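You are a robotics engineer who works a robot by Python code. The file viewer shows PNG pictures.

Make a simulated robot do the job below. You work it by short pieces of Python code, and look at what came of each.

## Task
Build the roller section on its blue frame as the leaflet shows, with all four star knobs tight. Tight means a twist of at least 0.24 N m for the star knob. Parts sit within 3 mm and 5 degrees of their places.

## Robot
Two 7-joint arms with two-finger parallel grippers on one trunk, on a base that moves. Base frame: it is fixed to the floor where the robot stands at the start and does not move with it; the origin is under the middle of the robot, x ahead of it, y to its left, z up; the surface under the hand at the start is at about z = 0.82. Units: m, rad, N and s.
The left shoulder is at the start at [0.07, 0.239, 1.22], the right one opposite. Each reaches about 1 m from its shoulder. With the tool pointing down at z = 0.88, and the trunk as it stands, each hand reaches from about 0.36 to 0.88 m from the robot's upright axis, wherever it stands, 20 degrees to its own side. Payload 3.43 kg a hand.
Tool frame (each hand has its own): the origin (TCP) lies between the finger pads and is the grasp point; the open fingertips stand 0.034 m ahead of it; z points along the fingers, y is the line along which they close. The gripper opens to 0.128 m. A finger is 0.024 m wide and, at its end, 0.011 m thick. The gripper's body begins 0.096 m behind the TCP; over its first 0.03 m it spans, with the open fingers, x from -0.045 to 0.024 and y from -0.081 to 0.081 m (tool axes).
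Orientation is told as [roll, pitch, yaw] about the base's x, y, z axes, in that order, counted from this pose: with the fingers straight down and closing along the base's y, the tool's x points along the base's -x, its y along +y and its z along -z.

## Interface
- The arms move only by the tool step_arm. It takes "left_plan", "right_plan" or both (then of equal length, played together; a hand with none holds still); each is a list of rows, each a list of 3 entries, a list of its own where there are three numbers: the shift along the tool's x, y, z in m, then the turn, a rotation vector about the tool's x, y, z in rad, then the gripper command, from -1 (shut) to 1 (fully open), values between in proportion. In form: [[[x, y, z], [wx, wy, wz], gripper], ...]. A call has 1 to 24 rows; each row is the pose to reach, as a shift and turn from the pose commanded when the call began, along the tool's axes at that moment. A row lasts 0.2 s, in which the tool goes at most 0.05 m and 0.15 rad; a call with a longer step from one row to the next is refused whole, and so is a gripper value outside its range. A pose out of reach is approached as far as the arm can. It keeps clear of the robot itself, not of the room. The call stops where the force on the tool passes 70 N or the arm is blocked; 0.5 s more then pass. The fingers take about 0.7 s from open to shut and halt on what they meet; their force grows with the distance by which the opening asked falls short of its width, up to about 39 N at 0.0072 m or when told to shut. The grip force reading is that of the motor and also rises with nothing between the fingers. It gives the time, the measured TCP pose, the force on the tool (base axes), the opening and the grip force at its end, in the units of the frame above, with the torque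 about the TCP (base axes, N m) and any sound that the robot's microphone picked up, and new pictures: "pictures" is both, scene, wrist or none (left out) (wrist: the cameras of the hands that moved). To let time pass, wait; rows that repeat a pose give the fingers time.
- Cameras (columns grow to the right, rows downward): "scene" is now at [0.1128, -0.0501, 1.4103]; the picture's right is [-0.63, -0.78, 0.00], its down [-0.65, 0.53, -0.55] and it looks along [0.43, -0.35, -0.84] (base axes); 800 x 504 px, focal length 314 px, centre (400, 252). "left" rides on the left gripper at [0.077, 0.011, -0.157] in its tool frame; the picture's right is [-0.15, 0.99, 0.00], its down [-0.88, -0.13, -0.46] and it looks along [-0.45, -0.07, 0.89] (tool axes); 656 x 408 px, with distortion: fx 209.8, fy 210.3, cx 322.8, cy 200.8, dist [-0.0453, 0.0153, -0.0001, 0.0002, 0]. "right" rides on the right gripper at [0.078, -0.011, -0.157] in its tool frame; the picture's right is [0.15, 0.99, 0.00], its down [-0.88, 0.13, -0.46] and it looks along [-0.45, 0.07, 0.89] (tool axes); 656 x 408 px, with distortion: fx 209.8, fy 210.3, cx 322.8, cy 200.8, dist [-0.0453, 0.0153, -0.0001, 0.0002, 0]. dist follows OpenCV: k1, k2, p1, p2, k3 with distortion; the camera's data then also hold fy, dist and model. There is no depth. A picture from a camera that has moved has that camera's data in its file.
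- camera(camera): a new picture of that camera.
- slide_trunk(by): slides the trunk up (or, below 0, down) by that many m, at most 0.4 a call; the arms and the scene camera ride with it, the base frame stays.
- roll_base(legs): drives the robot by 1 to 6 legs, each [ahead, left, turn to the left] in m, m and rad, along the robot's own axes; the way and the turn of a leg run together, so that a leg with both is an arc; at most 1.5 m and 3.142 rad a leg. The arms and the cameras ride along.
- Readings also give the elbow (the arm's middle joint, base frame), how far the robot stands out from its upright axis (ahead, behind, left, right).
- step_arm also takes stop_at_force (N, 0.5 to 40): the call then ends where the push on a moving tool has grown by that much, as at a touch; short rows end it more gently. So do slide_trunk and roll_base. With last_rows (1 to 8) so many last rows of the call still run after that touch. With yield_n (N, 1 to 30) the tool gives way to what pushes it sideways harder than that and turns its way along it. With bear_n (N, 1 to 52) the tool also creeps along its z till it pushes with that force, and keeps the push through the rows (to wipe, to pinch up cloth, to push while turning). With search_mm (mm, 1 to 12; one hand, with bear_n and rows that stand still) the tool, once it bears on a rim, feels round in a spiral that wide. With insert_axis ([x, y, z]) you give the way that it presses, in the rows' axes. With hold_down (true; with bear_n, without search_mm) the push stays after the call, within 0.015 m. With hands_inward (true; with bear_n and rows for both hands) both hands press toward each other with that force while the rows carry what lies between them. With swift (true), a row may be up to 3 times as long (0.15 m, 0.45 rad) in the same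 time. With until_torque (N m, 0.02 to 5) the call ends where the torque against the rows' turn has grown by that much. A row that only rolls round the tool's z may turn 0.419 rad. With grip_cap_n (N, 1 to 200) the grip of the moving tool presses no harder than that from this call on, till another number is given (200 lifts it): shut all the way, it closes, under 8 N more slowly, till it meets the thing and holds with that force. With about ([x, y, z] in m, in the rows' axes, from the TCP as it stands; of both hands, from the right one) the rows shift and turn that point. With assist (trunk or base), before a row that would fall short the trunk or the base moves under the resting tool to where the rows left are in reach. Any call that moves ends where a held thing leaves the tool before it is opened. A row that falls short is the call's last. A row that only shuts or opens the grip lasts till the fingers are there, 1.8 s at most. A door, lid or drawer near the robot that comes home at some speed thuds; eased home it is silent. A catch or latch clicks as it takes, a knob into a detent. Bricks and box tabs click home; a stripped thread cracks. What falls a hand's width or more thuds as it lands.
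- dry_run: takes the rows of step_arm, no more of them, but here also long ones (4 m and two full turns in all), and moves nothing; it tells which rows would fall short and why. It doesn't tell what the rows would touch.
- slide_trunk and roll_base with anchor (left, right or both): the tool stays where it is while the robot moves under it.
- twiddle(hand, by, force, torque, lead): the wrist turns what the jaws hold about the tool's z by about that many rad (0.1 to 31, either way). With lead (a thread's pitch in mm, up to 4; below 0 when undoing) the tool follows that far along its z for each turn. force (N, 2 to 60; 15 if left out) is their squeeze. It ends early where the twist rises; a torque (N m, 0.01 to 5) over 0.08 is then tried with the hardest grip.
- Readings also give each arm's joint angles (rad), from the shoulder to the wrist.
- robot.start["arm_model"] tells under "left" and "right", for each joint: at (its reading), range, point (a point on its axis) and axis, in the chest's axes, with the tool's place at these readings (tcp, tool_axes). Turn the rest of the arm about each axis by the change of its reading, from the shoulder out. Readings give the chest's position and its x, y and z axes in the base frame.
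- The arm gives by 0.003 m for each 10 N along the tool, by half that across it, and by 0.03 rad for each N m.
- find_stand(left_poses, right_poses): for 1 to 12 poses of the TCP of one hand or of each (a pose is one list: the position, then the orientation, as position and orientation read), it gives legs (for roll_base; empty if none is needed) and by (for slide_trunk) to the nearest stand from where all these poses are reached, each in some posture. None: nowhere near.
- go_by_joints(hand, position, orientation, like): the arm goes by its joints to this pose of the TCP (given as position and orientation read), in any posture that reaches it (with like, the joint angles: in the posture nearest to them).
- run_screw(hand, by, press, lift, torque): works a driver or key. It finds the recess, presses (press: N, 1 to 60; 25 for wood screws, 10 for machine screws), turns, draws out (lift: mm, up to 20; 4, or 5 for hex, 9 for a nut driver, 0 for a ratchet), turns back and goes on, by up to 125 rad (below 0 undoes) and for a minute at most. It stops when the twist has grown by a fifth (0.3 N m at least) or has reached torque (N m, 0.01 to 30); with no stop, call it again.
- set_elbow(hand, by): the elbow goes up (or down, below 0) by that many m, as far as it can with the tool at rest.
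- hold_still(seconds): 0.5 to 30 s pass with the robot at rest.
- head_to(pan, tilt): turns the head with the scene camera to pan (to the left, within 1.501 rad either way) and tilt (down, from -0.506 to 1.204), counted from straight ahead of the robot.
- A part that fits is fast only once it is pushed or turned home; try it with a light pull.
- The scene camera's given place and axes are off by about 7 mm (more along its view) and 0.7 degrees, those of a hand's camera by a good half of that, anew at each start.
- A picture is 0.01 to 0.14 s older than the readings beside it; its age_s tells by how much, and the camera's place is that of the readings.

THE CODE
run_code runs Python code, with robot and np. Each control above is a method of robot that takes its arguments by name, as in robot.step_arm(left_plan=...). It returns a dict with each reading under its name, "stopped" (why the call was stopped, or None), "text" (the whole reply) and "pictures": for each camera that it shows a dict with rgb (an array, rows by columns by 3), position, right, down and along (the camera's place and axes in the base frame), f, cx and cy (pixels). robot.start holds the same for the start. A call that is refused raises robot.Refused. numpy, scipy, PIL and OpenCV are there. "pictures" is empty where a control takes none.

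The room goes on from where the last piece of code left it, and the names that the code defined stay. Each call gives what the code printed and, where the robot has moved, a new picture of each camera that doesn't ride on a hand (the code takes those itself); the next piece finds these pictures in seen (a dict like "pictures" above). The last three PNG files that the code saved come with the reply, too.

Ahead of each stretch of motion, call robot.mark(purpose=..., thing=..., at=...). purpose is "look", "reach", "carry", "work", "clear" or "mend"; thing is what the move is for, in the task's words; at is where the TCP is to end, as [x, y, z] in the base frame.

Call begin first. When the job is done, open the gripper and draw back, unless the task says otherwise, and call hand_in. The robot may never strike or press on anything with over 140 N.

Request:
begin()

```text
The code runs in /workdir/runs/start0.
time: 0.0
left_position: [0.521, -0.0443, 1.1892]
left_orientation: [0.002, -0.001, 0.0]
left_force: [0.0, -0.7, 0.2]
left_ft_torque: [-0.01, 0.03, 0.0]
left_finger_gap: 0.128
left_gripper_force: 0.0
left_joint angles: [1.766, 0.155, -1.25, 1.667, -1.337, 1.894, -1.56]
left_elbow: [0.4892, 0.2738, 1.312]
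right_position: [0.3813, -0.4655, 1.0988]
right_orientation: [0.001, 0.004, 0.0]
right_force: [0.4, -0.7, -0.9]
right_ft_torque: [-0.03, 0.01, 0.0]
right_finger_gap: 0.1281
right_gripper_force: 0.1
right_joint angles: [0.052, 1.85, 0.112, 2.246, -1.251, 1.522, -2.466]
right_elbow: [0.0943, -0.648, 1.3443]
trunk travel left (down, up): [-0.7, 0.24]
robot x, y, heading: [-0.0009, 0.0009, 0.004]
stands out: [0.585, 0.299, 0.34, 0.737]
chest position: [0.004, -0.0021, 1.2195]
chest axes: [[1.0, 0.0, -0.0032], [0.0, 1.0, 0.002], [0.0032, -0.002, 1.0]]
head pan, tilt: [-0.682, 0.986]
at 0 s; pictures: scene
```

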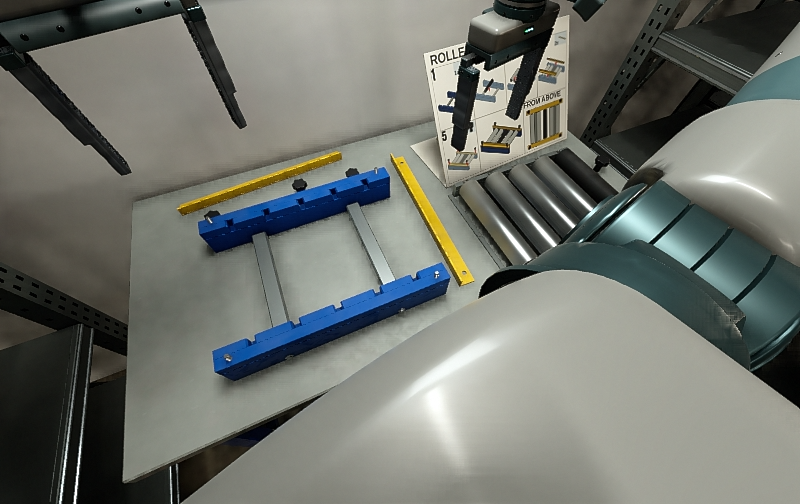

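```python
from PIL import Image
import cv2, json
print(robot.start.keys())
print(robot.start['text'] if 'text' in robot.start else '')
print(robot.start['arm_model'])
def save(p,name,scale=1,crop=None):
    im=Image.fromarray(p['rgb'])
    if crop: im=im.crop(crop)
    if scale!=1: im=im.resize((int(im.width*scale),int(im.height*scale)),Image.LANCZOS)
    im.save(name)
P={}
for c in ['scene','left','right']:
    r=robot.camera(camera=c)
    P[c]=r['pictures'][c]
    print(c,{k:v for k,v in P[c].items() if k!='rgb'})
save(P['scene'],'s.png',2);save(P['left'],'l.png',2);save(P['right'],'r.png',2)
```

```text
dict_keys(['stopped', 'text', 'time', 'left_position', 'left_orientation', 'left_force', 'left_ft_torque', 'left_finger_gap', 'left_gripper_force', 'left_joint angles', 'left_elbow', 'right_position', 'right_orientation', 'right_force', 'right_ft_torque', 'right_finger_gap', 'right_gripper_force', 'right_joint angles', 'right_elbow', 'trunk travel left (down, up)', 'robot x, y, heading', 'stands out', 'chest position', 'chest axes', 'head pan, tilt', 'pictures', 'arm_model'])
time: 0.0
left_position: [0.521, -0.0443, 1.1892]
left_orientation: [0.002, -0.001, 0.0]
left_force: [0.0, -0.7, 0.2]
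left_ft_torque: [-0.01, 0.03, 0.0]
left_finger_gap: 0.128
left_gripper_force: 0.0
left_joint angles: [1.766, 0.155, -1.25, 1.667, -1.337, 1.894, -1.56]
left_elbow: [0.4892, 0.2738, 1.312]
right_position: [0.3813, -0.4655, 1.0988]
right_orientation: [0.001, 0.004, 0.0]
right_force: [0.4, -0.7, -0.9]
right_ft_torque: [-0.03, 0.01, 0.0]
right_finger_gap: 0.1281
right_gripper_force: 0.1
right_joint angles: [0.052, 1.85, 0.112, 2.246, -1.251, 1.522, -2.466]
right_elbow: [0.0943, -0.648, 1.3443]
trunk travel left (down, up): [-0.7, 0.24]
robot x, y, heading: [-0.0009, 0.0009, 0.004]
stands out: [0.585, 0.299, 0.34, 0.737]
chest position: [0.004, -0.0021, 1.2195]
chest axes: [[1.0, 0.0, -0.0032], [0.0, 1.0, 0.002], [0.0032, -0.002, 1.0]]
head pan, tilt: [-0.682, 0.986]
{'left': {'at': [1.7654, 0.15481, -1.24913, 1.66679, -1.3364, 1.89438, -1.56015], 'range': [[-1.15192, 2.96706], [-0.40143, 2.56563], [-2.56563, 2.56563], [0.03491, 2.51327], [-2.86234, 2.86234], [-2.00713, 2.00713], [-3.00197, 3.00197]], 'point': [[0.066, 0.1657, 0.0002], [0.066, 0.2419, 0.0001], [0.1905, 0.2617, 0.025], [0.4837, 0.2775, 0.0943], [0.5141, 0.1775, 0.1362], [0.5114, -0.0393, 0.2095], [0.5117, -0.0394, 0.1545]], 'axis': [[0.0, -1.0, 0.002], [-0.1966, 0.002, 0.9805], [-0.9688, -0.1545, -0.194], [0.2343, -0.3142, -0.92], [0.0121, 0.9472, -0.3204], [0.9999, -0.0107, 0.0059], [-0.0059, 0.0028, 1.0]], 'slides': [False, False, False, False, False, False, False], 'tcp': [0.5128, -0.0399, -0.0264], 'tool_axes': [[-1.0, 0.0001, -0.0059], [0.0001, 1.0, -0.0028], [0.0059, -0.0028, -1.0]]}, 'right': {'at': [0.05323, 1.85057, 0.11153, 2.24641, -1.25175, 1.52175, -2.46615], 'range': [[-1.15192, 2.96706], [-0.40143, 2.56563], [-2.56563, 2.56563], [0.03491, 2.51327], [-2.86234, 2.86234], [-2.00713, 2.00713], [-3.00197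, 3.00197]], 'point': [[0.066, -0.1609, 0.0009], [0.066, -0.237, 0.001], [0.064, -0.3605, 0.0367], [0.0915, -0.6475, 0.1253], [0.1952, -0.604, 0.1307], [0.3736, -0.461, 0.12], [0.3739, -0.4611, 0.065]], 'axis': [[0.0, -1.0, 0.002], [-0.9984, -0.0001, -0.0564], [-0.0156, -0.9606, 0.2776], [-0.165, 0.2763, 0.9468], [0.7793, 0.625, -0.0466], [-0.6258, 0.7799, -0.0054], [0.0052, -0.0027, -1.0]], 'slides': [False, False, False, False, False, False, False], 'tcp': [0.3748, -0.4616, -0.116], 'tool_axes': [[-1.0, -0.0008, -0.0052], [-0.0008, 1.0, -0.0027], [0.0052, -0.0027, -1.0]]}}
scene {'position': array([ 0.1128, -0.0501,  1.4103]), 'right': array([-6.300e-01, -7.766e-01,  5.000e-04]), 'down': array([-0.6495,  0.5265, -0.5486]), 'along': array([ 0.4257, -0.3459, -0.8361]), 'f': 313.5, 'cx': 400.0, 'cy': 252.0, 'age_s': 0.122}
left {'position': array([ 0.4426, -0.0333,  1.346 ]), 'right': array([1.473e-01, 9.891e-01, 5.000e-04]), 'down': array([ 0.881 , -0.1314,  0.4547]), 'along': array([ 0.4497, -0.0666, -0.8907]), 'f': 209.8, 'cx': 322.8, 'cy': 200.8, 'fy': 210.3, 'dist': array([-0.0453,  0.0153, -0.0001,  0.0002,  0.    ]), 'model': 'radial', 'age_s': 0.102}
right {'position': array([ 0.3052, -0.4795,  1.2562]), 'right': array([-1.470e-01,  9.891e-01,  7.000e-04]), 'down': array([0.8807, 0.1305, 0.4553]), 'along': array([ 0.4502,  0.0675, -0.8903]), 'f': 209.8, 'cx': 322.8, 'cy': 200.8, 'fy': 210.3, 'dist': array([-0.0453,  0.0153, -0.0001,  0.0002,  0.    ]), 'model': 'radial', 'age_s': 0.117}
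at 0 s; pictures: s.png, l.png, r.png
```

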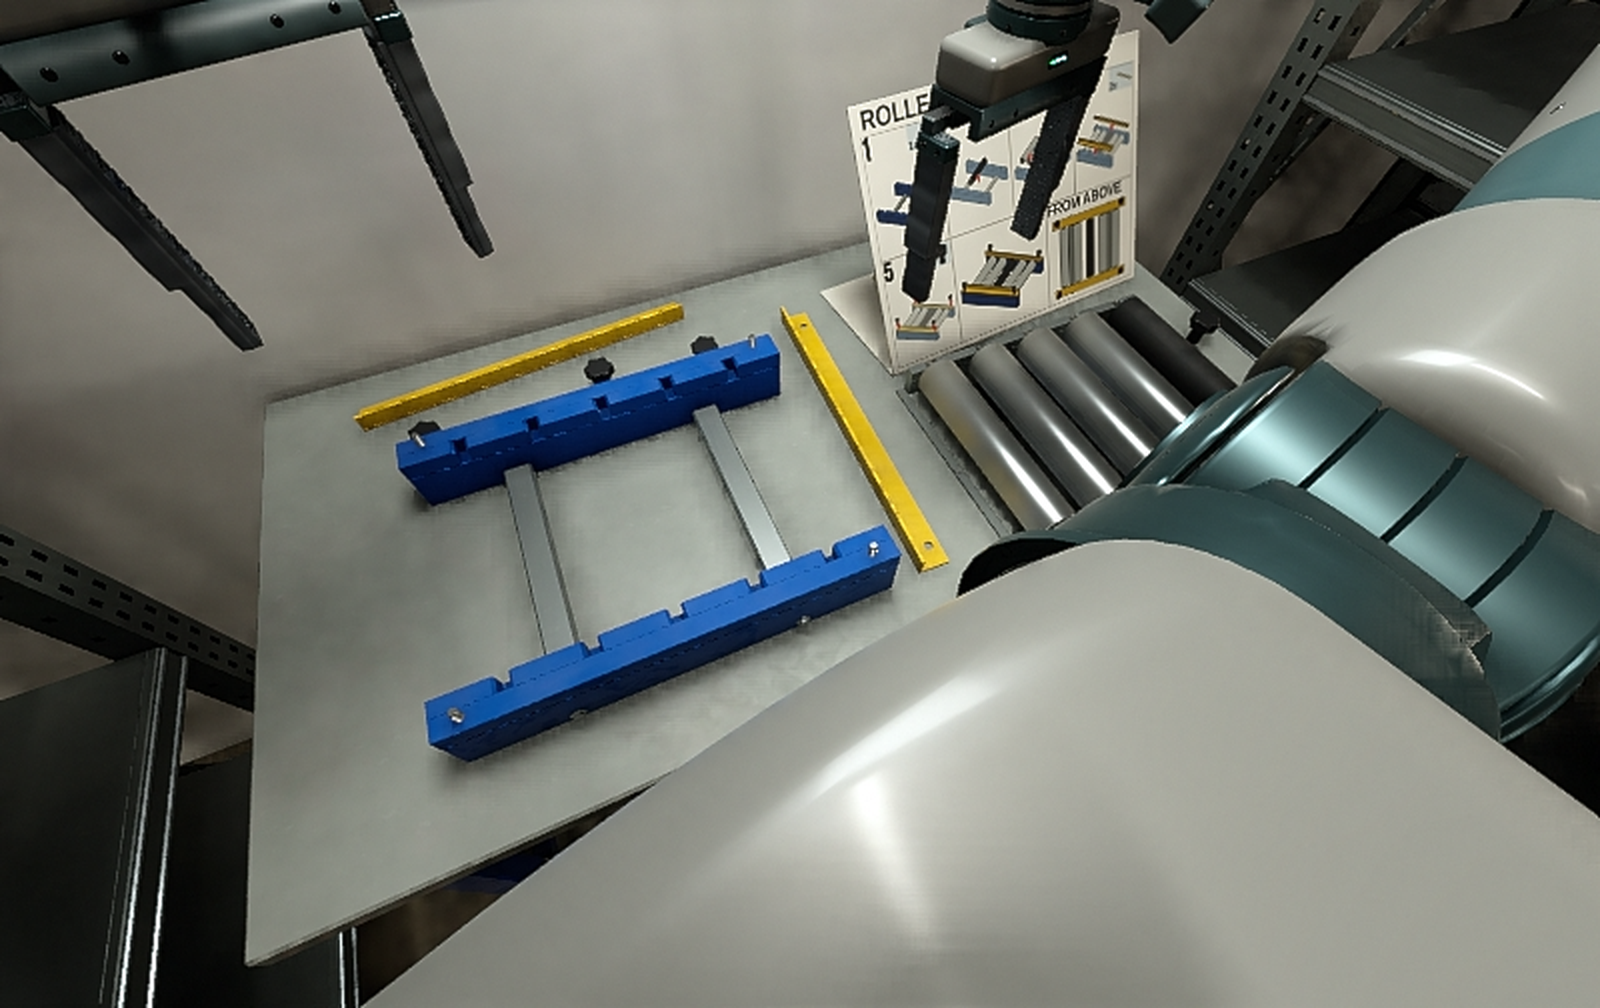

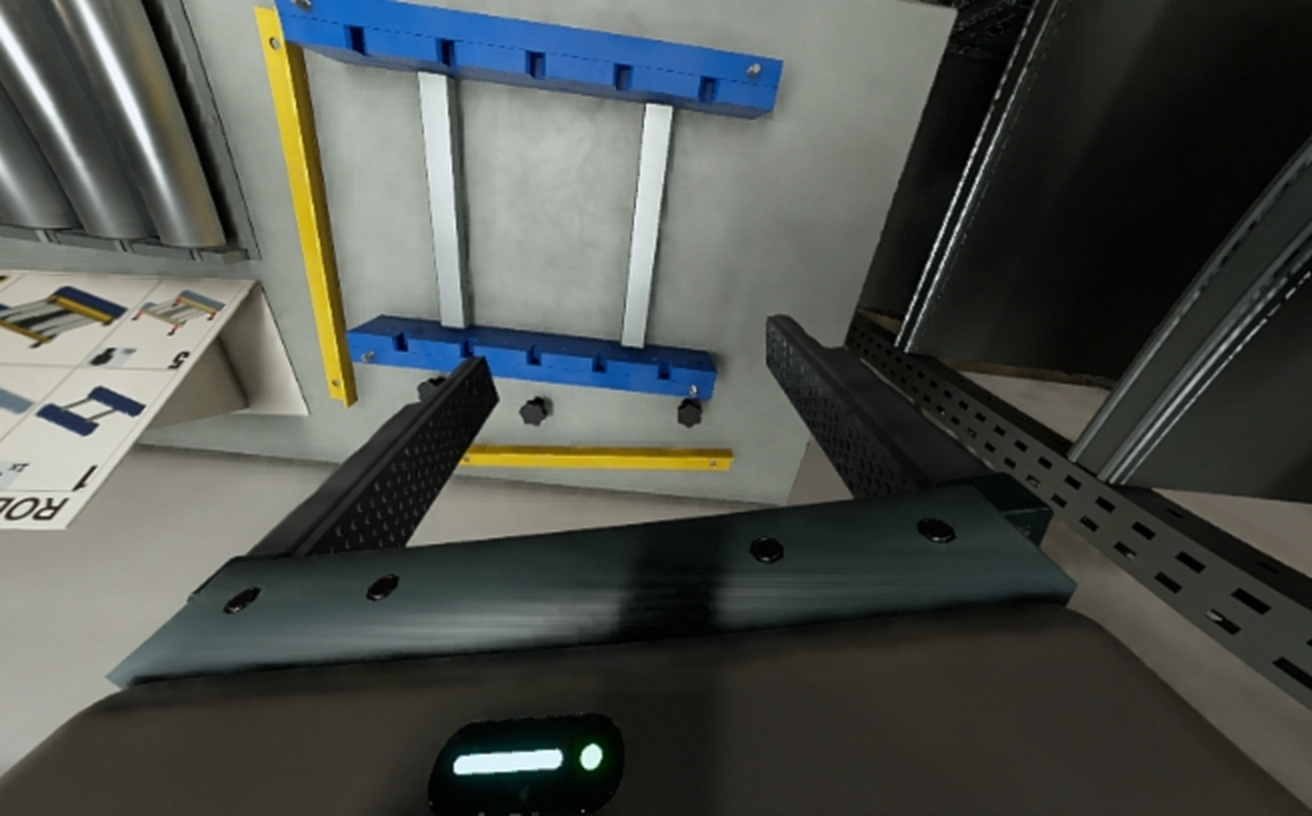

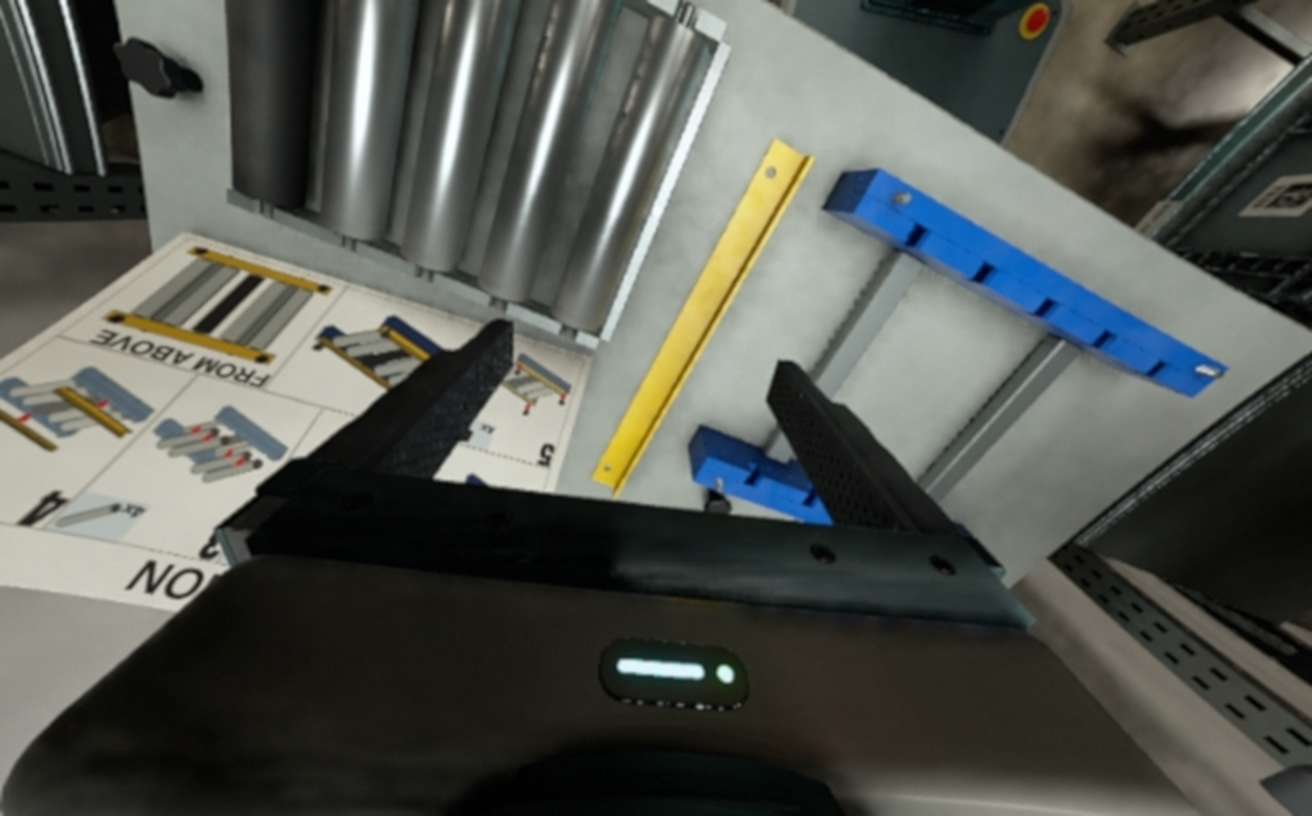

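```python
from scipy.spatial.transform import Rotation as Rot
from scipy.optimize import least_squares
def camR(p): return np.array([p['right'],p['down'],p['along']],float)
def proj(p,X):
    X=np.atleast_2d(X); c=(X-p['position'])@camR(p).T
    x=c[:,0]/c[:,2]; y=c[:,1]/c[:,2]
    if 'dist' in p and p['dist'] is not None:
        k1,k2,p1,p2,k3=p['dist']; r2=x*x+y*y; s=1+k1*r2+k2*r2*r2+k3*r2**3
        x,y=x*s+2*p1*x*y+p2*(r2+2*x*x), y*s+p1*(r2+2*y*y)+2*p2*x*y
    uv=np.stack([p['f']*x+p['cx'],p.get('fy',p['f'])*y+p['cy']],1)
    uv[c[:,2]<=0]=-1e4
    return uv
def ray(p,u,v):
    x=(u-p['cx'])/p['f']; y=(v-p['cy'])/p.get('fy',p['f'])
    if 'dist' in p and p['dist'] is not None:
        k1,k2,p1,p2,k3=p['dist']; x0,y0=x,y
        for _ in range(30):
            r2=x*x+y*y; s=1+k1*r2+k2*r2*r2+k3*r2**3
            x=(x0-2*p1*x*y-p2*(r2+2*x*x))/s; y=(y0-p1*(r2+2*y*y)-2*p2*x*y)/s
    d=np.array([x,y,1.])@camR(p); return d/np.linalg.norm(d)
def onz(p,u,v,z):
    d=ray(p,u,v); return p['position']+d*(z-p['position'][2])/d[2]
def tri(obs):
    A=np.zeros((3,3));b=np.zeros(3)
    for p,u,v in obs:
        d=ray(p,u,v);M=np.eye(3)-np.outer(d,d);A+=M;b+=M@p['position']
    X=np.linalg.solve(A,b)
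    return X,[np.round(proj(p,X)[0]-[u,v],1).tolist() for p,u,v in obs]
def rect(p,O,U,V,w,h,res):
    # picture of plane; O top-left; U right, V down
    a,b=np.meshgrid(np.arange(int(w/res))*res,np.arange(int(h/res))*res)
    X=np.array(O)+a[...,None]*np.array(U)+b[...,None]*np.array(V)
    uv=proj(p,X.reshape(-1,3)).reshape(a.shape+(2,)).astype(np.float32)
    return cv2.remap(p['rgb'],uv[...,0],uv[...,1],cv2.INTER_CUBIC)
def avgpic(c,n=6):
    ps=[robot.camera(camera=c)['pictures'][c] for _ in range(n)]
    p=dict(ps[-1]); p['rgb']=np.mean([q['rgb'].astype(float) for q in ps],0).round().astype(np.uint8); return p
def zoom(p,box,s,name=None,grid=10,marks=None):
    x0,y0,x1,y1=box
    im=cv2.resize(p['rgb'][y0:y1,x0:x1],None,fx=s,fy=s,interpolation=cv2.INTER_CUBIC).copy()
    if grid:
        for u in range((x0//grid+1)*grid,x1,grid):
            X=int((u-x0+.5)*s); cv2.line(im,(X,0),(X,8),(255,0,0),1); cv2.putText(im,str(u),(X-12,20),0,0.35,(255,0,0),1)
        for v in range((y0//grid+1)*grid,y1,grid):
            Y=int((v-y0+.5)*s); cv2.line(im,(0,Y),(8,Y),(255,0,0),1); cv2.putText(im,str(v),(10,Y+4),0,0.35,(255,0,0),1)
    if marks is not None:
        for u,v in marks: cv2.drawMarker(im,(int((u-x0+.5)*s),int((v-y0+.5)*s)),(0,255,0),cv2.MARKER_CROSS,9,1)
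    if name: Image.fromarray(im).save(name)
    return im
P0={c:avgpic(c) for c in ['scene','left','right']}
zoom(P0['scene'],(410,0,590,200),6,'a.png',grid=20)
im=zoom(P0['right'],(0,100,320,320),4,None,grid=0); Image.fromarray(im[::-1,::-1]).save('b.png')
ims=[rect(P0[c],[0.95,0.35,0.82],[0,-1,0],[-1,0,0],1.3,1.0,0.0018) for c in ['scene','left','right']]
Image.fromarray(np.vstack([np.hstack(ims[:2]),np.hstack([ims[2],ims[2]*0])])).save('c.png')
print(robot.hold_still.__doc__)
```

```text
None
at 0 s; pictures: a.png, b.png, c.png
```

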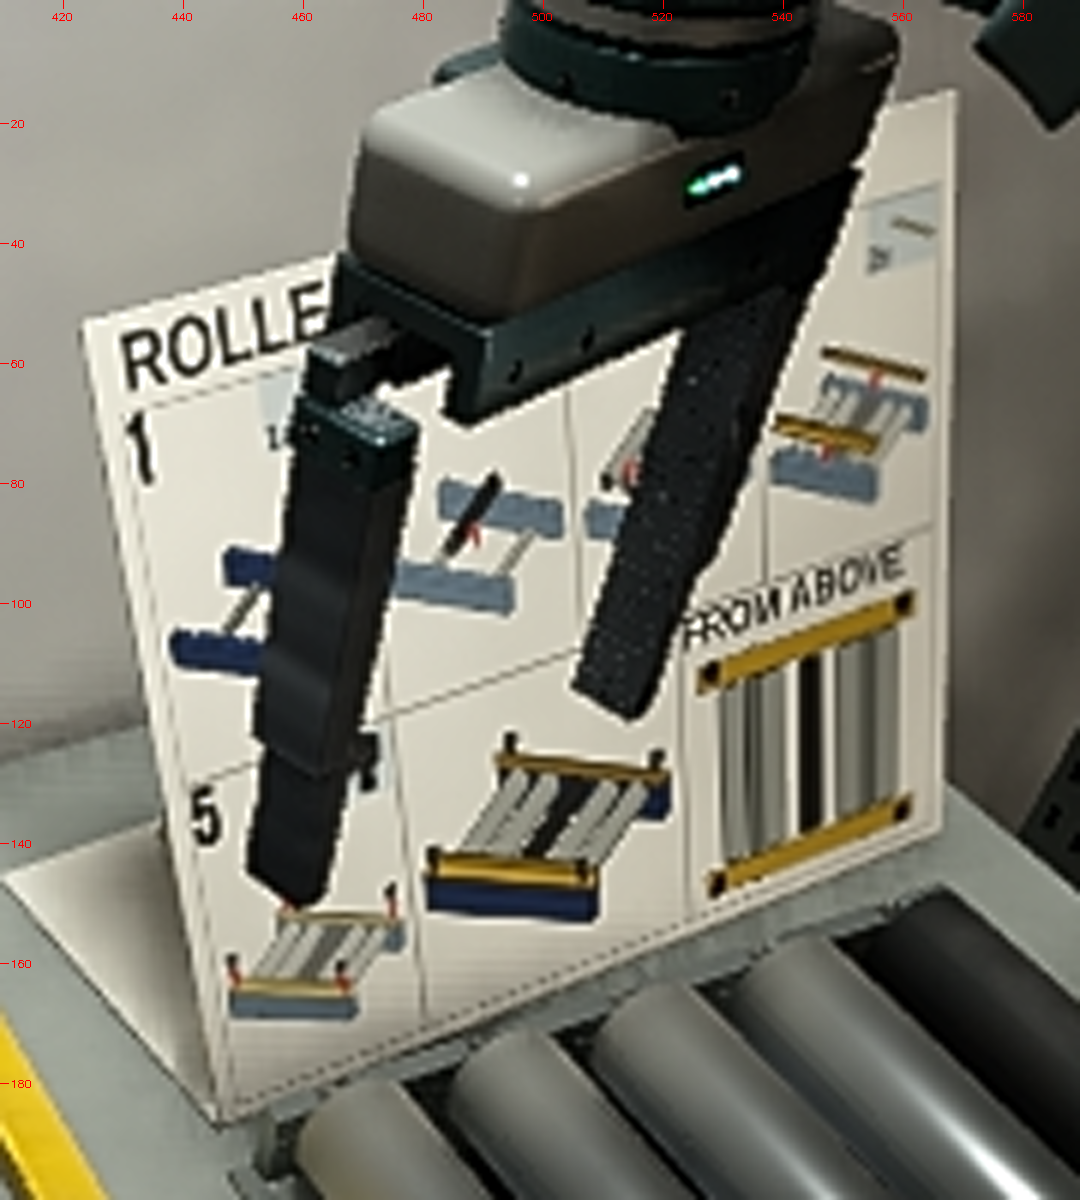

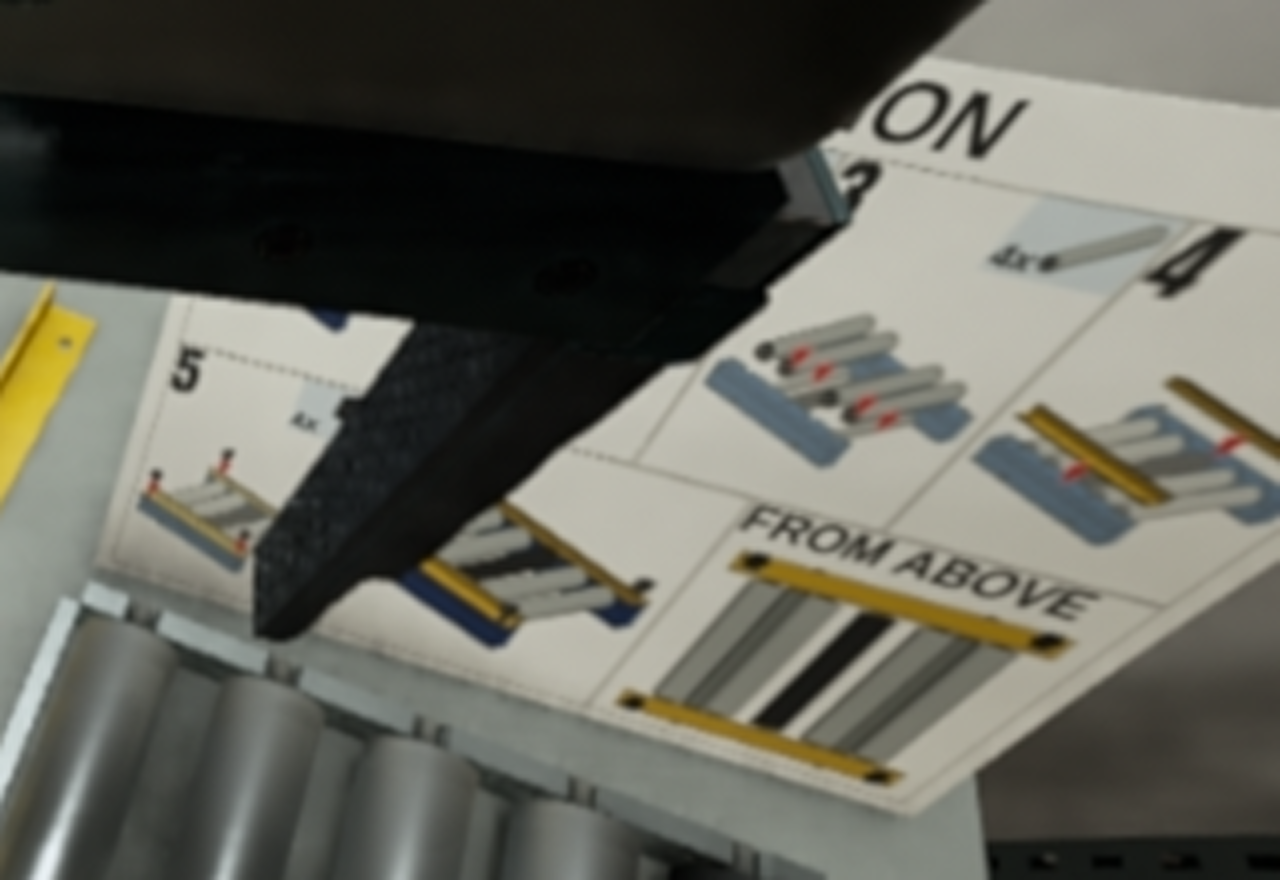

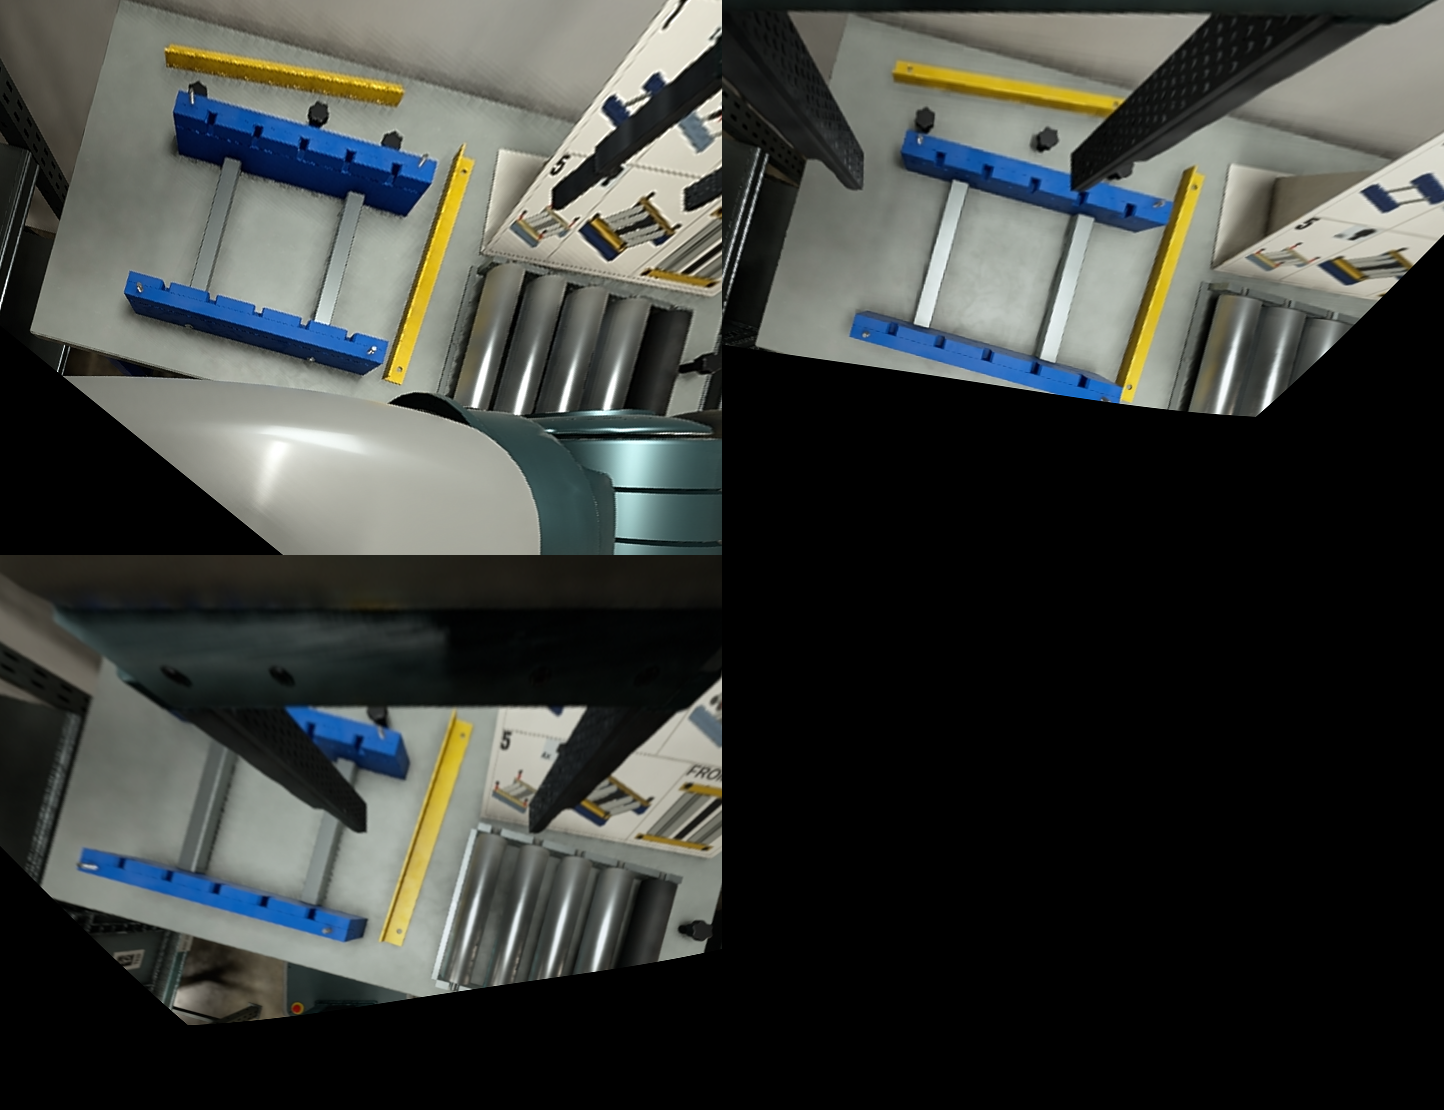

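```python
zoom(P0['scene'],(165,140,420,270),6,'a.png',grid=10)
zoom(P0['scene'],(200,240,490,390),5,'b.png',grid=10)
zoom(P0['left'],(150,145,390,250),6,'c.png',grid=10)
```

```text
at 0 s; pictures: a.png, b.png, c.png
```

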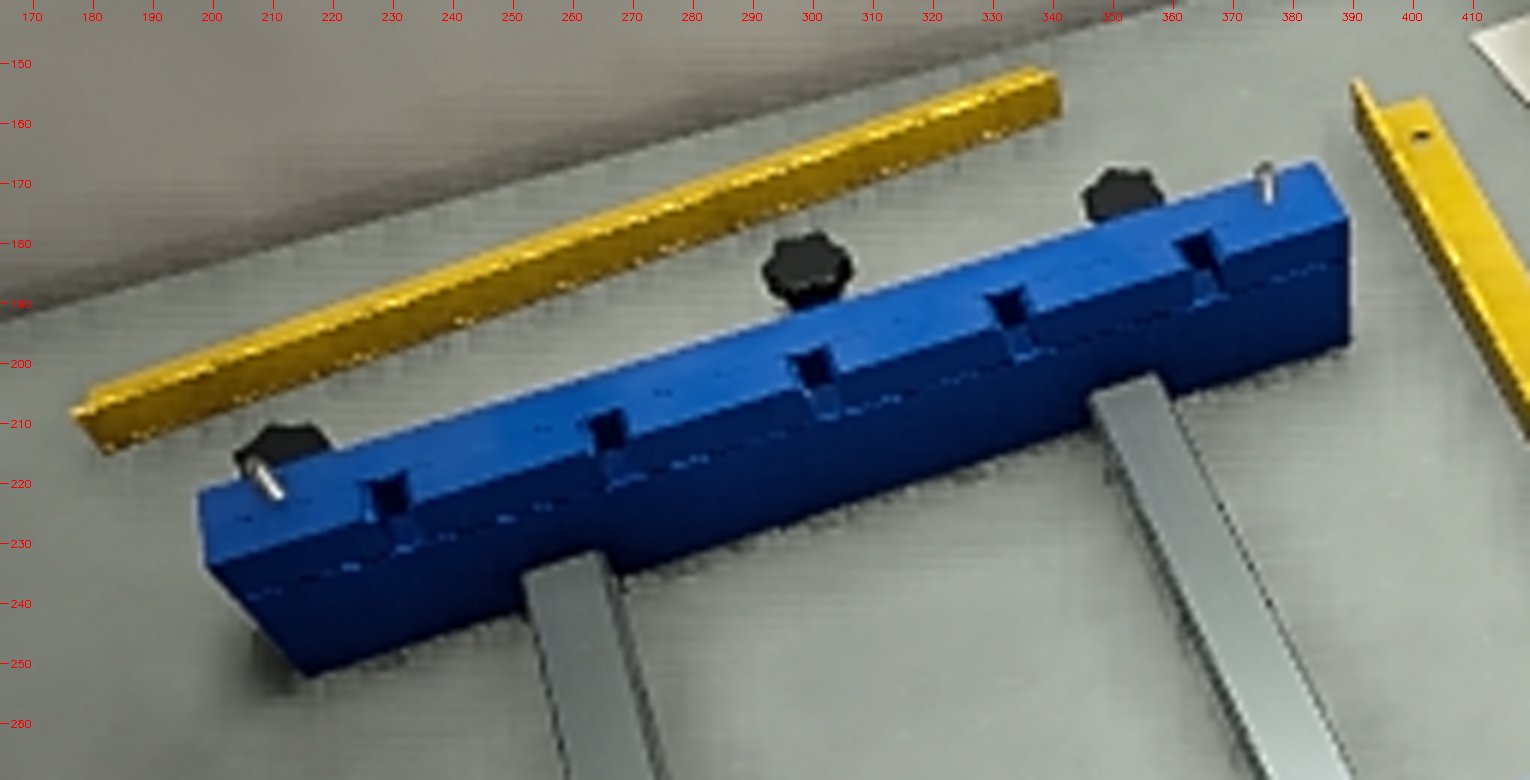

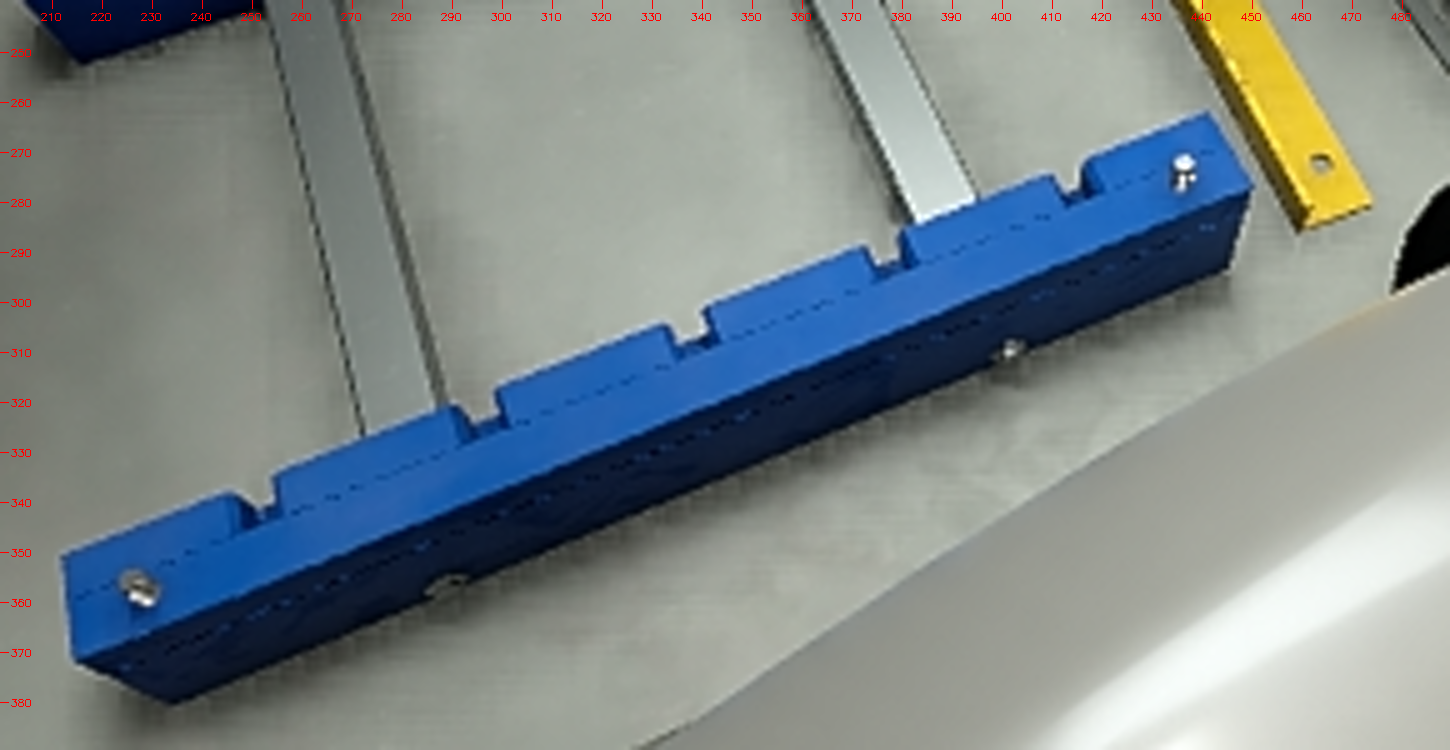

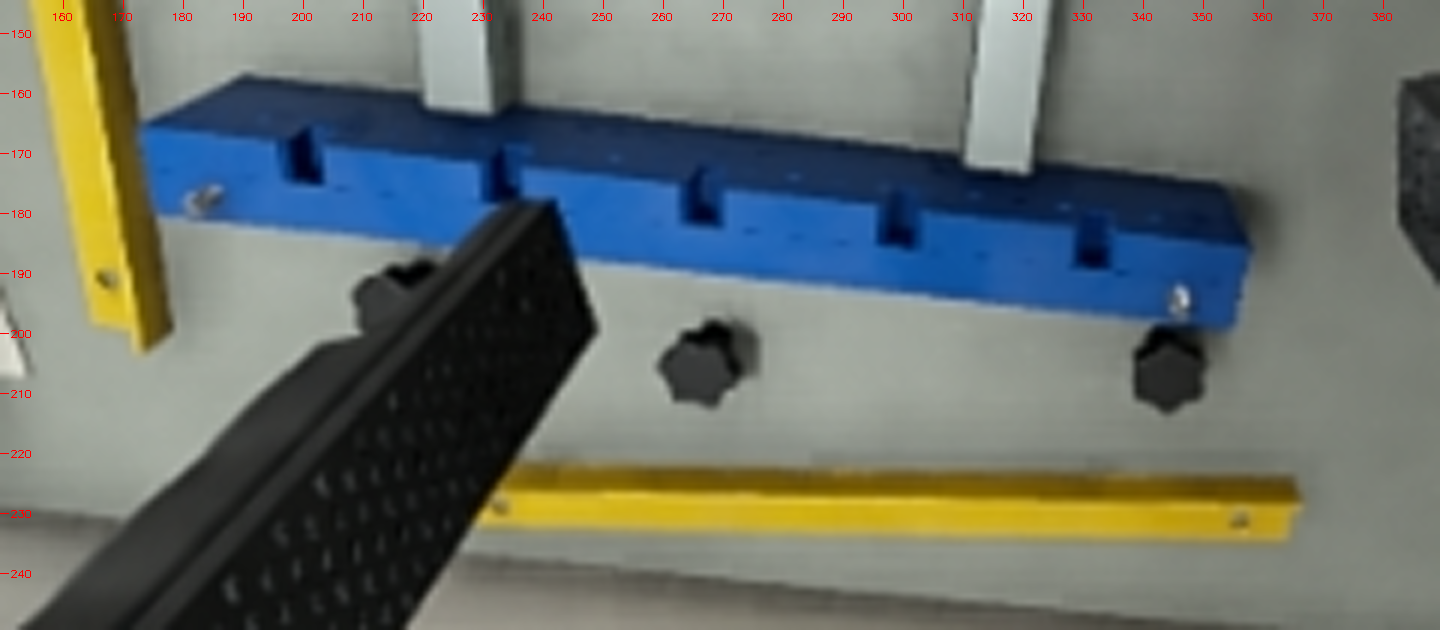

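```python
zoom(P0['left'],(115,0,405,75),5,'a.png',grid=10)
zoom(P0['right'],(370,55,630,215),6,'b.png',grid=10)
zoom(P0['right'],(40,0,380,190),4,'c.png',grid=10)
```

```text
at 0 s; pictures: a.png, b.png, c.png
```

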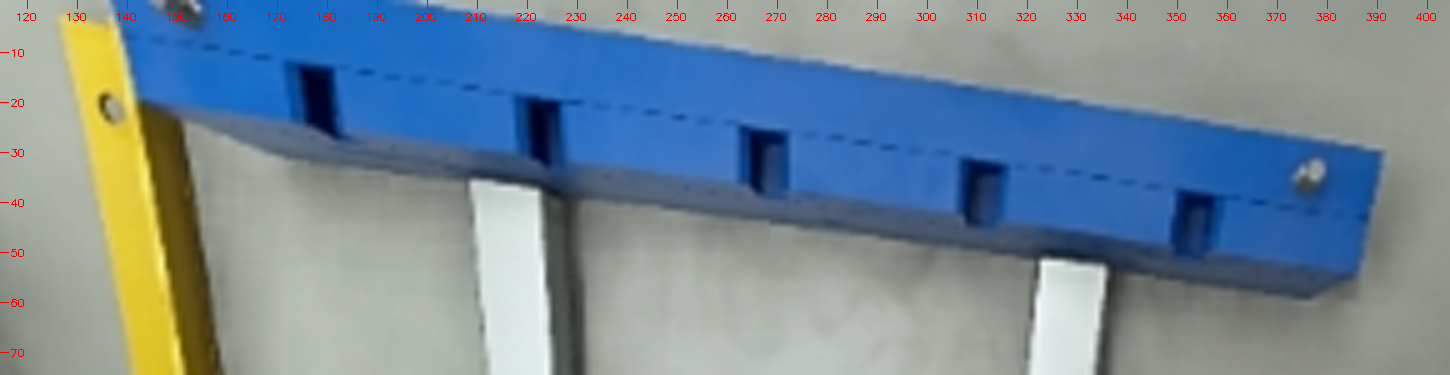

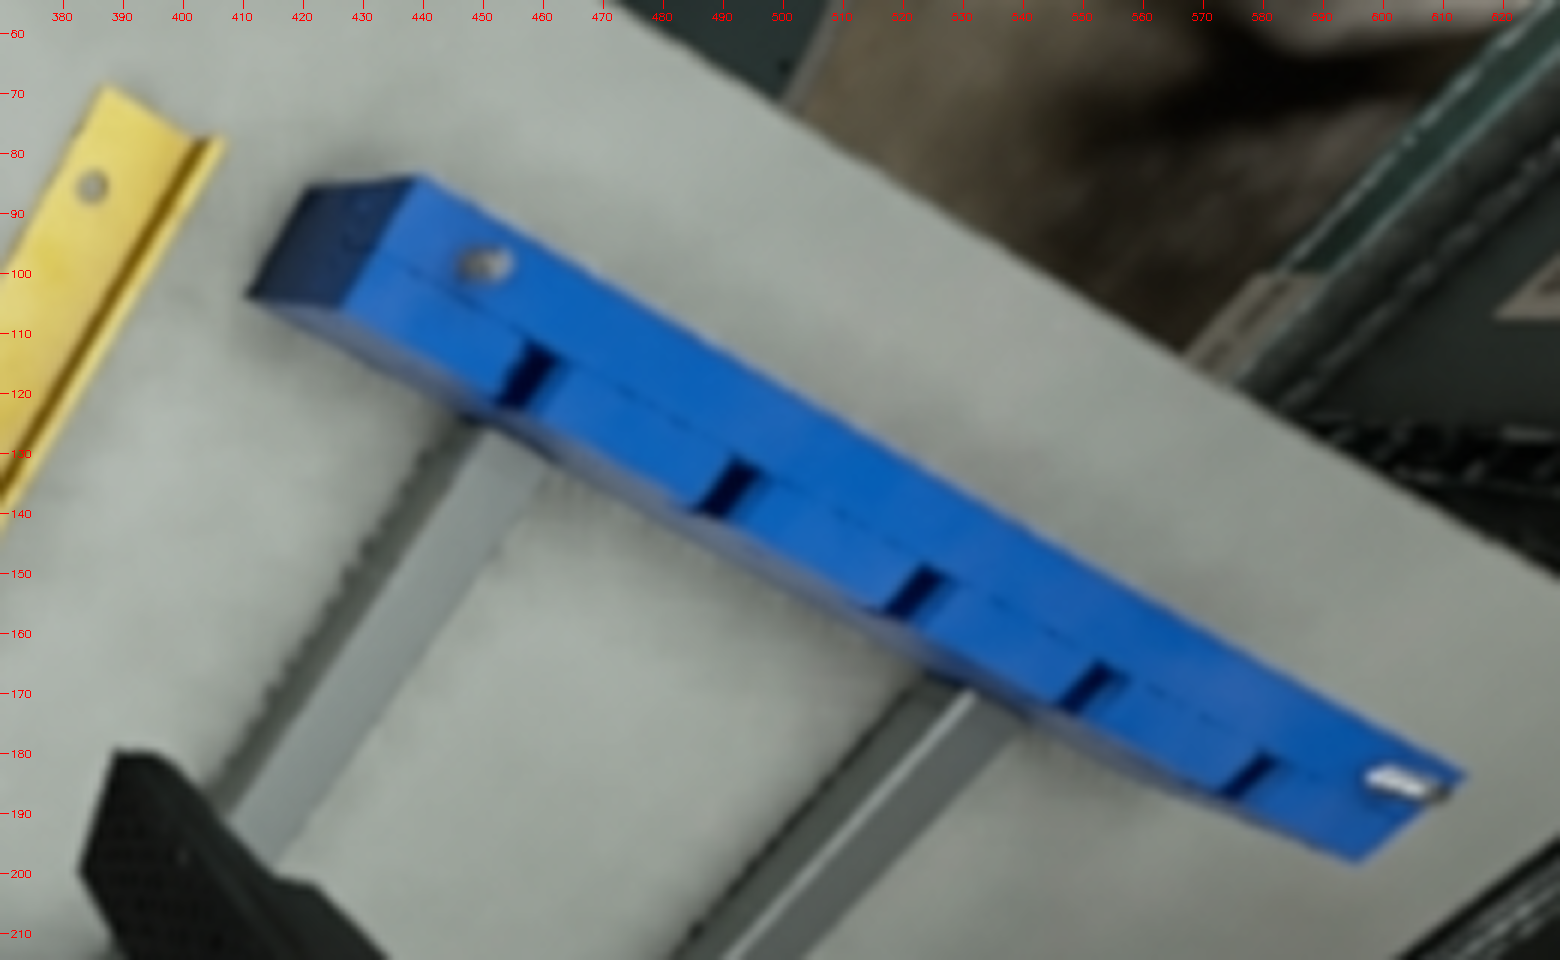

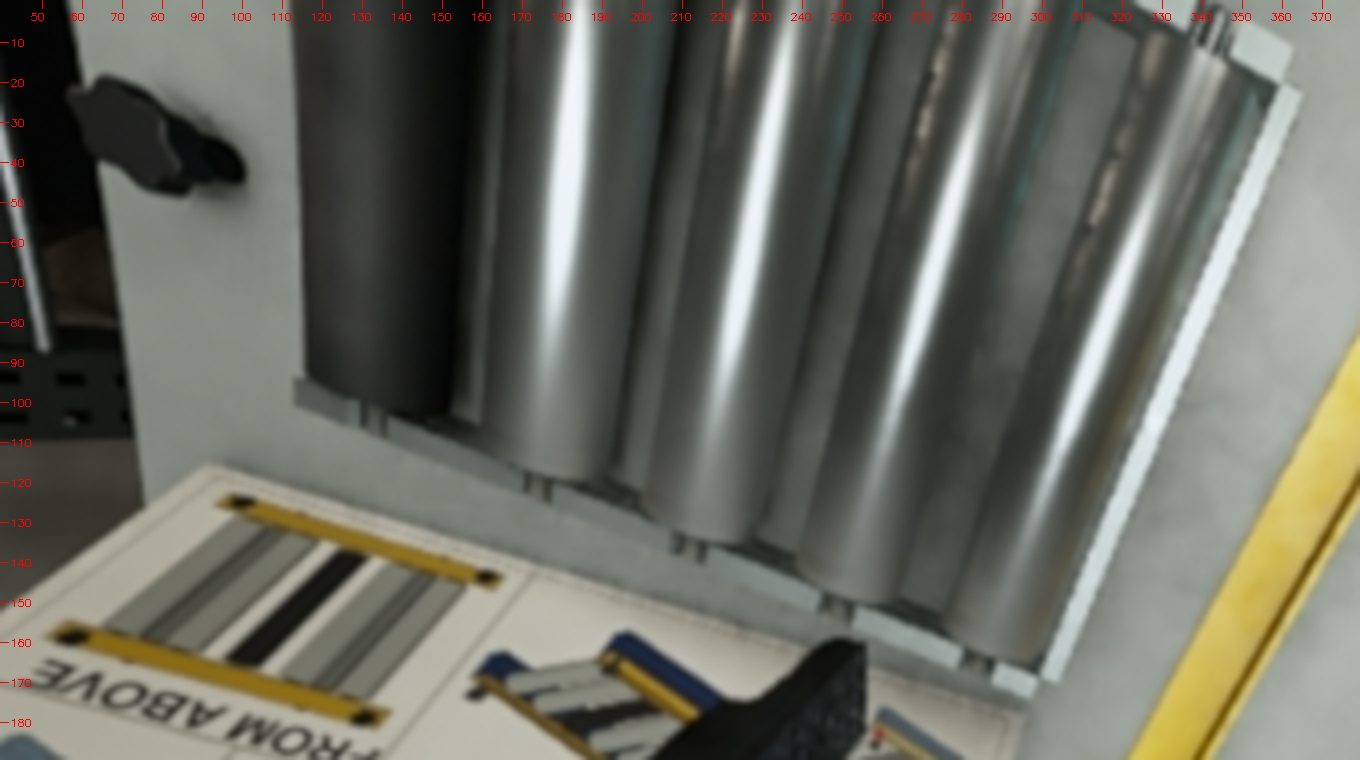

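```python
def Z(box,s): return lambda X,Y:(X/s+box[0]-.5,Y/s+box[1]-.5)
sa=Z((165,140),6);sb=Z((200,240),5);lc=Z((150,145),6);la=Z((115,0),5);rb=Z((370,55),6)
# frame coords: a = across (ahead), b = along beams (left)
OBS=[]
def add(key,p,items):
    for n,uv in items: OBS.append((key,p,n,uv))
add('scene',P0['scene'],[('FLot',sa(198,493)),('FLit',sa(207,566)),('FRot',sa(1315,162)),('FRit',sa(1350,217)),('FLib',sa(307,679)),('FRib',sa(1351,343)),
 ('FLs0',sa(277,494)),('FLs1',sa(253,463)),('FRs0',sa(1268,200)),('FRs1',sa(1266,166)),('k2',sa(807,265)),('hBf',sa(1421,135)),
 ('NLit',sb(61,556)),('NLot',sb(74,660)),('NRit',sb(1209,111)),('NRot',sb(1254,185)),('NLob',sb(174,705)),('NRob',sb(1229,269)),
 ('NLs0',sb(147,595)),('NLs1',sb(133,581)),('NRs0',sb(1180,182)),('NRs1',sb(1185,163)),('hBn',sb(1322,162))])
add('left',P0['left'],[('FRit',lc(141,123)),('FLit',lc(1252,245)),('FLot',lc(1235,330)),('FRib',lc(245,74)),('FLib',lc(1224,184)),
 ('FRs0',lc(213,192)),('FRs1',lc(195,206)),('FLs0',lc(1178,293)),('FLs1',lc(1182,305)),('k2',lc(698,371)),('hBf',lc(106,278)),
 ('NLot',la(1384,151)),('NLit',la(1358,275)),('NLib',la(1310,298)),('NRib',la(285,157)),('NLs0',la(1303,180)),('NLs1',la(1315,167)),('hBn',la(111,107))])
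add('right',P0['right'],[('NRot',rb(420,174)),('NRit',rb(342,310)),('NRob',rb(308,187)),('NRib',rb(246,296)),('NLot',rb(1468,774)),('NLit',rb(1358,864)),
 ('NRs0',rb(470,266)),('NRs1',rb(497,262)),('NLs0',rb(1378,778)),('NLs1',rb(1438,790)),('hBn',rb(92,187)),('hBf',(304,234))])
names=['cx','cy','yaw','zt','H','L','wi','wo','sa','sb','sh']
g0=np.array([0.53,-0.1,-0.23,0.82,0.07,0.2,0.13,0.17,0.16,0.18,0.02])
def F2W(g,a,b,z):
    c,s=np.cos(g[2]),np.sin(g[2]); return np.array([g[0]+c*a-s*b,g[1]+s*a+c*b,z])
def fpt(g,n):
    cx,cy,yaw,zt,H,L,wi,wo,sa_,sb_,sh=g
    A=1 if n[0]=='F' else -1; B=1 if n[1]=='L' else -1
    if n[2]=='s': return F2W(g,A*sa_,B*sb_,zt+H+sh*int(n[3]))
    return F2W(g,A*(wi if n[2]=='i' else wo),B*L,zt+(H if n[3]=='t' else 0))
def corr(p,e):
    q=dict(p); R=camR(p); U,_,Vt=np.linalg.svd(R); R=U@Vt
    q['position']=np.array(p['position'])+e[:3]@R
    R2=Rot.from_rotvec(e[3:6]).as_matrix()@R
    q['right'],q['down'],q['along']=R2; return q
cams=['scene','left','right']
SIG={'scene':np.array([.005,.005,.008,.009,.009,.009]),'left':np.array([.003,.003,.004,.005,.005,.005]),'right':np.array([.003,.003,.004,.005,.005,.005])}
def solve(OBS,free0,g0):
    fn=list(free0)
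    def unpack(x):
        g=x[:11];E={c:x[11+6*i:17+6*i] for i,c in enumerate(cams)};Fp={n:x[29+3*i:32+3*i] for i,n in enumerate(fn)};return g,E,Fp
    def res(x):
        g,E,Fp=unpack(x);r=[]
        for k,p,n,uv in OBS:
            X=Fp[n] if n in Fp else fpt(g,n)
            r+=list((proj(corr(p,E[k]),X)[0]-uv)/0.5)
        for c in cams: r+=list(E[c]/SIG[c])
        return np.array(r)
    x0=np.concatenate([g0,np.zeros(18)]+[free0[n] for n in fn])
    s=least_squares(res,x0,loss='soft_l1',x_scale=0.01)
    cov=np.linalg.inv(s.jac.T@s.jac)
    return unpack(s.x),s.fun,np.sqrt(np.diag(cov))
free0={'k2':[0.72,-0.2,0.85],'hBf':[0.62,-0.48,0.82],'hBn':[0.28,-0.37,0.82]}
(G,E,Fp),r,sd=solve(OBS,free0,g0)
np.set_printoptions(precision=4,suppress=True,linewidth=160)
for n,v,s in zip(names,G,sd): print(n,round(v,4),round(s,4))
print(E);print(Fp);print('rms px',0.5*np.sqrt(np.mean(r[:-18]**2)))
for (k,p,n,uv),e in zip(OBS,r[:-18].reshape(-1,2)):
    if np.abs(e).max()>1.5: print(k,n,e*.5)
```

```text
cx 0.4691 0.004
cy -0.1461 0.0027
yaw -0.2651 0.0039
zt 0.833 0.0075
H 0.0691 0.0011
L 0.2059 0.0021
wi 0.1262 0.0013
wo 0.1607 0.0017
sa 0.1494 0.0016
sb 0.1818 0.0018
sh 0.0143 0.0006
{'scene': array([ 0.0088,  0.0063,  0.0011, -0.0015, -0.0044,  0.002 ]), 'left': array([-0.0003,  0.0026,  0.0087,  0.0027, -0.0045,  0.0017]), 'right': array([ 0.0015,  0.0003, -0.0061, -0.001 , -0.0017, -0.0034])}
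{'k2': array([ 0.6855, -0.2163,  0.8633]), 'hBf': array([ 0.6147, -0.478 ,  0.8365]), 'hBn': array([ 0.2707, -0.3676,  0.8343])}
rms px 0.3038034852702549
scene NLs0 [ 0.8429 -0.3991]
left FLs1 [0.0806 1.0615]
left NLit [-0.2868 -0.7876]
left NRib [-1.0593 -0.1954]
at 0 s; pictures: none, as the robot has not moved
```

```python
C0={c:corr(P0[c],E[c]) for c in cams}
def topv(p,g,z,a0,a1,b0,b1,res,grid=0.05):
    O=F2W(g,a1,b1,z); U=F2W(g,a1,b1-1,z)-O; V=F2W(g,a1-1,b1,z)-O
    im=rect(p,O,U,V,b1-b0,a1-a0,res).copy()
    if grid:
        for b in np.arange(np.ceil(b0/grid)*grid,b1,grid):
            X=int(round((b1-b)/res)); cv2.line(im,(X,0),(X,10),(255,0,0),1); cv2.putText(im,'%d'%round(b*1000),(X-12,22),0,0.35,(255,0,0),1)
        for a in np.arange(np.ceil(a0/grid)*grid,a1,grid):
            Y=int(round((a1-a)/res)); cv2.line(im,(0,Y),(10,Y),(255,0,0),1); cv2.putText(im,'%d'%round(a*1000),(12,Y+4),0,0.35,(255,0,0),1)
    return im
def sv(im,n): Image.fromarray(im).save(n)
zt=G[3]
sv(np.hstack([topv(C0[c],G,zt+G[4],-0.2,0.2,-0.24,0.24,0.0006) for c in ['scene','left']]),'a.png')
sv(np.vstack([topv(C0[c],G,zt+0.035,-0.2,0.2,-0.85,-0.22,0.0006) for c in ['scene','right']]),'b.png')
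za=Z((410,0),6)
BL,e1=tri([(C0['scene'],*za(218,1127)),(C0['right'],296,176.5)])
BR,e2=tri([(C0['scene'],*za(942,833)),(C0['right'],92,115)])
print(BL,e1,BR,e2)
TL,e3=tri([(C0['scene'],*za(82,320)),(C0['left'],33,264)]);print(TL,e3)
U=(BR-BL);w=np.linalg.norm(U);U/=w;V=BL-TL;h=np.linalg.norm(V);V/=h;print(w,h,U@V)
LEAF=(TL,U,V,w,h)
sv(np.vstack([rect(C0[c],TL,U,V,w,h,0.0005) for c in ['scene','right']]),'c.png')
```

```text
[ 0.4725 -0.5106  0.8304] [[0.9, 0.6], [0.3, 1.3]] [ 0.3984 -0.9186  0.8313] [[0.0, -0.0], [0.1, 0.1]]
[ 0.6235 -0.5411  1.0866] [[-0.0, 0.0], [-0.0, 0.0]]
0.41470137453894457 0.2989802305000036 -0.012247411685145976
at 0 s; pictures: a.png, b.png, c.png
```

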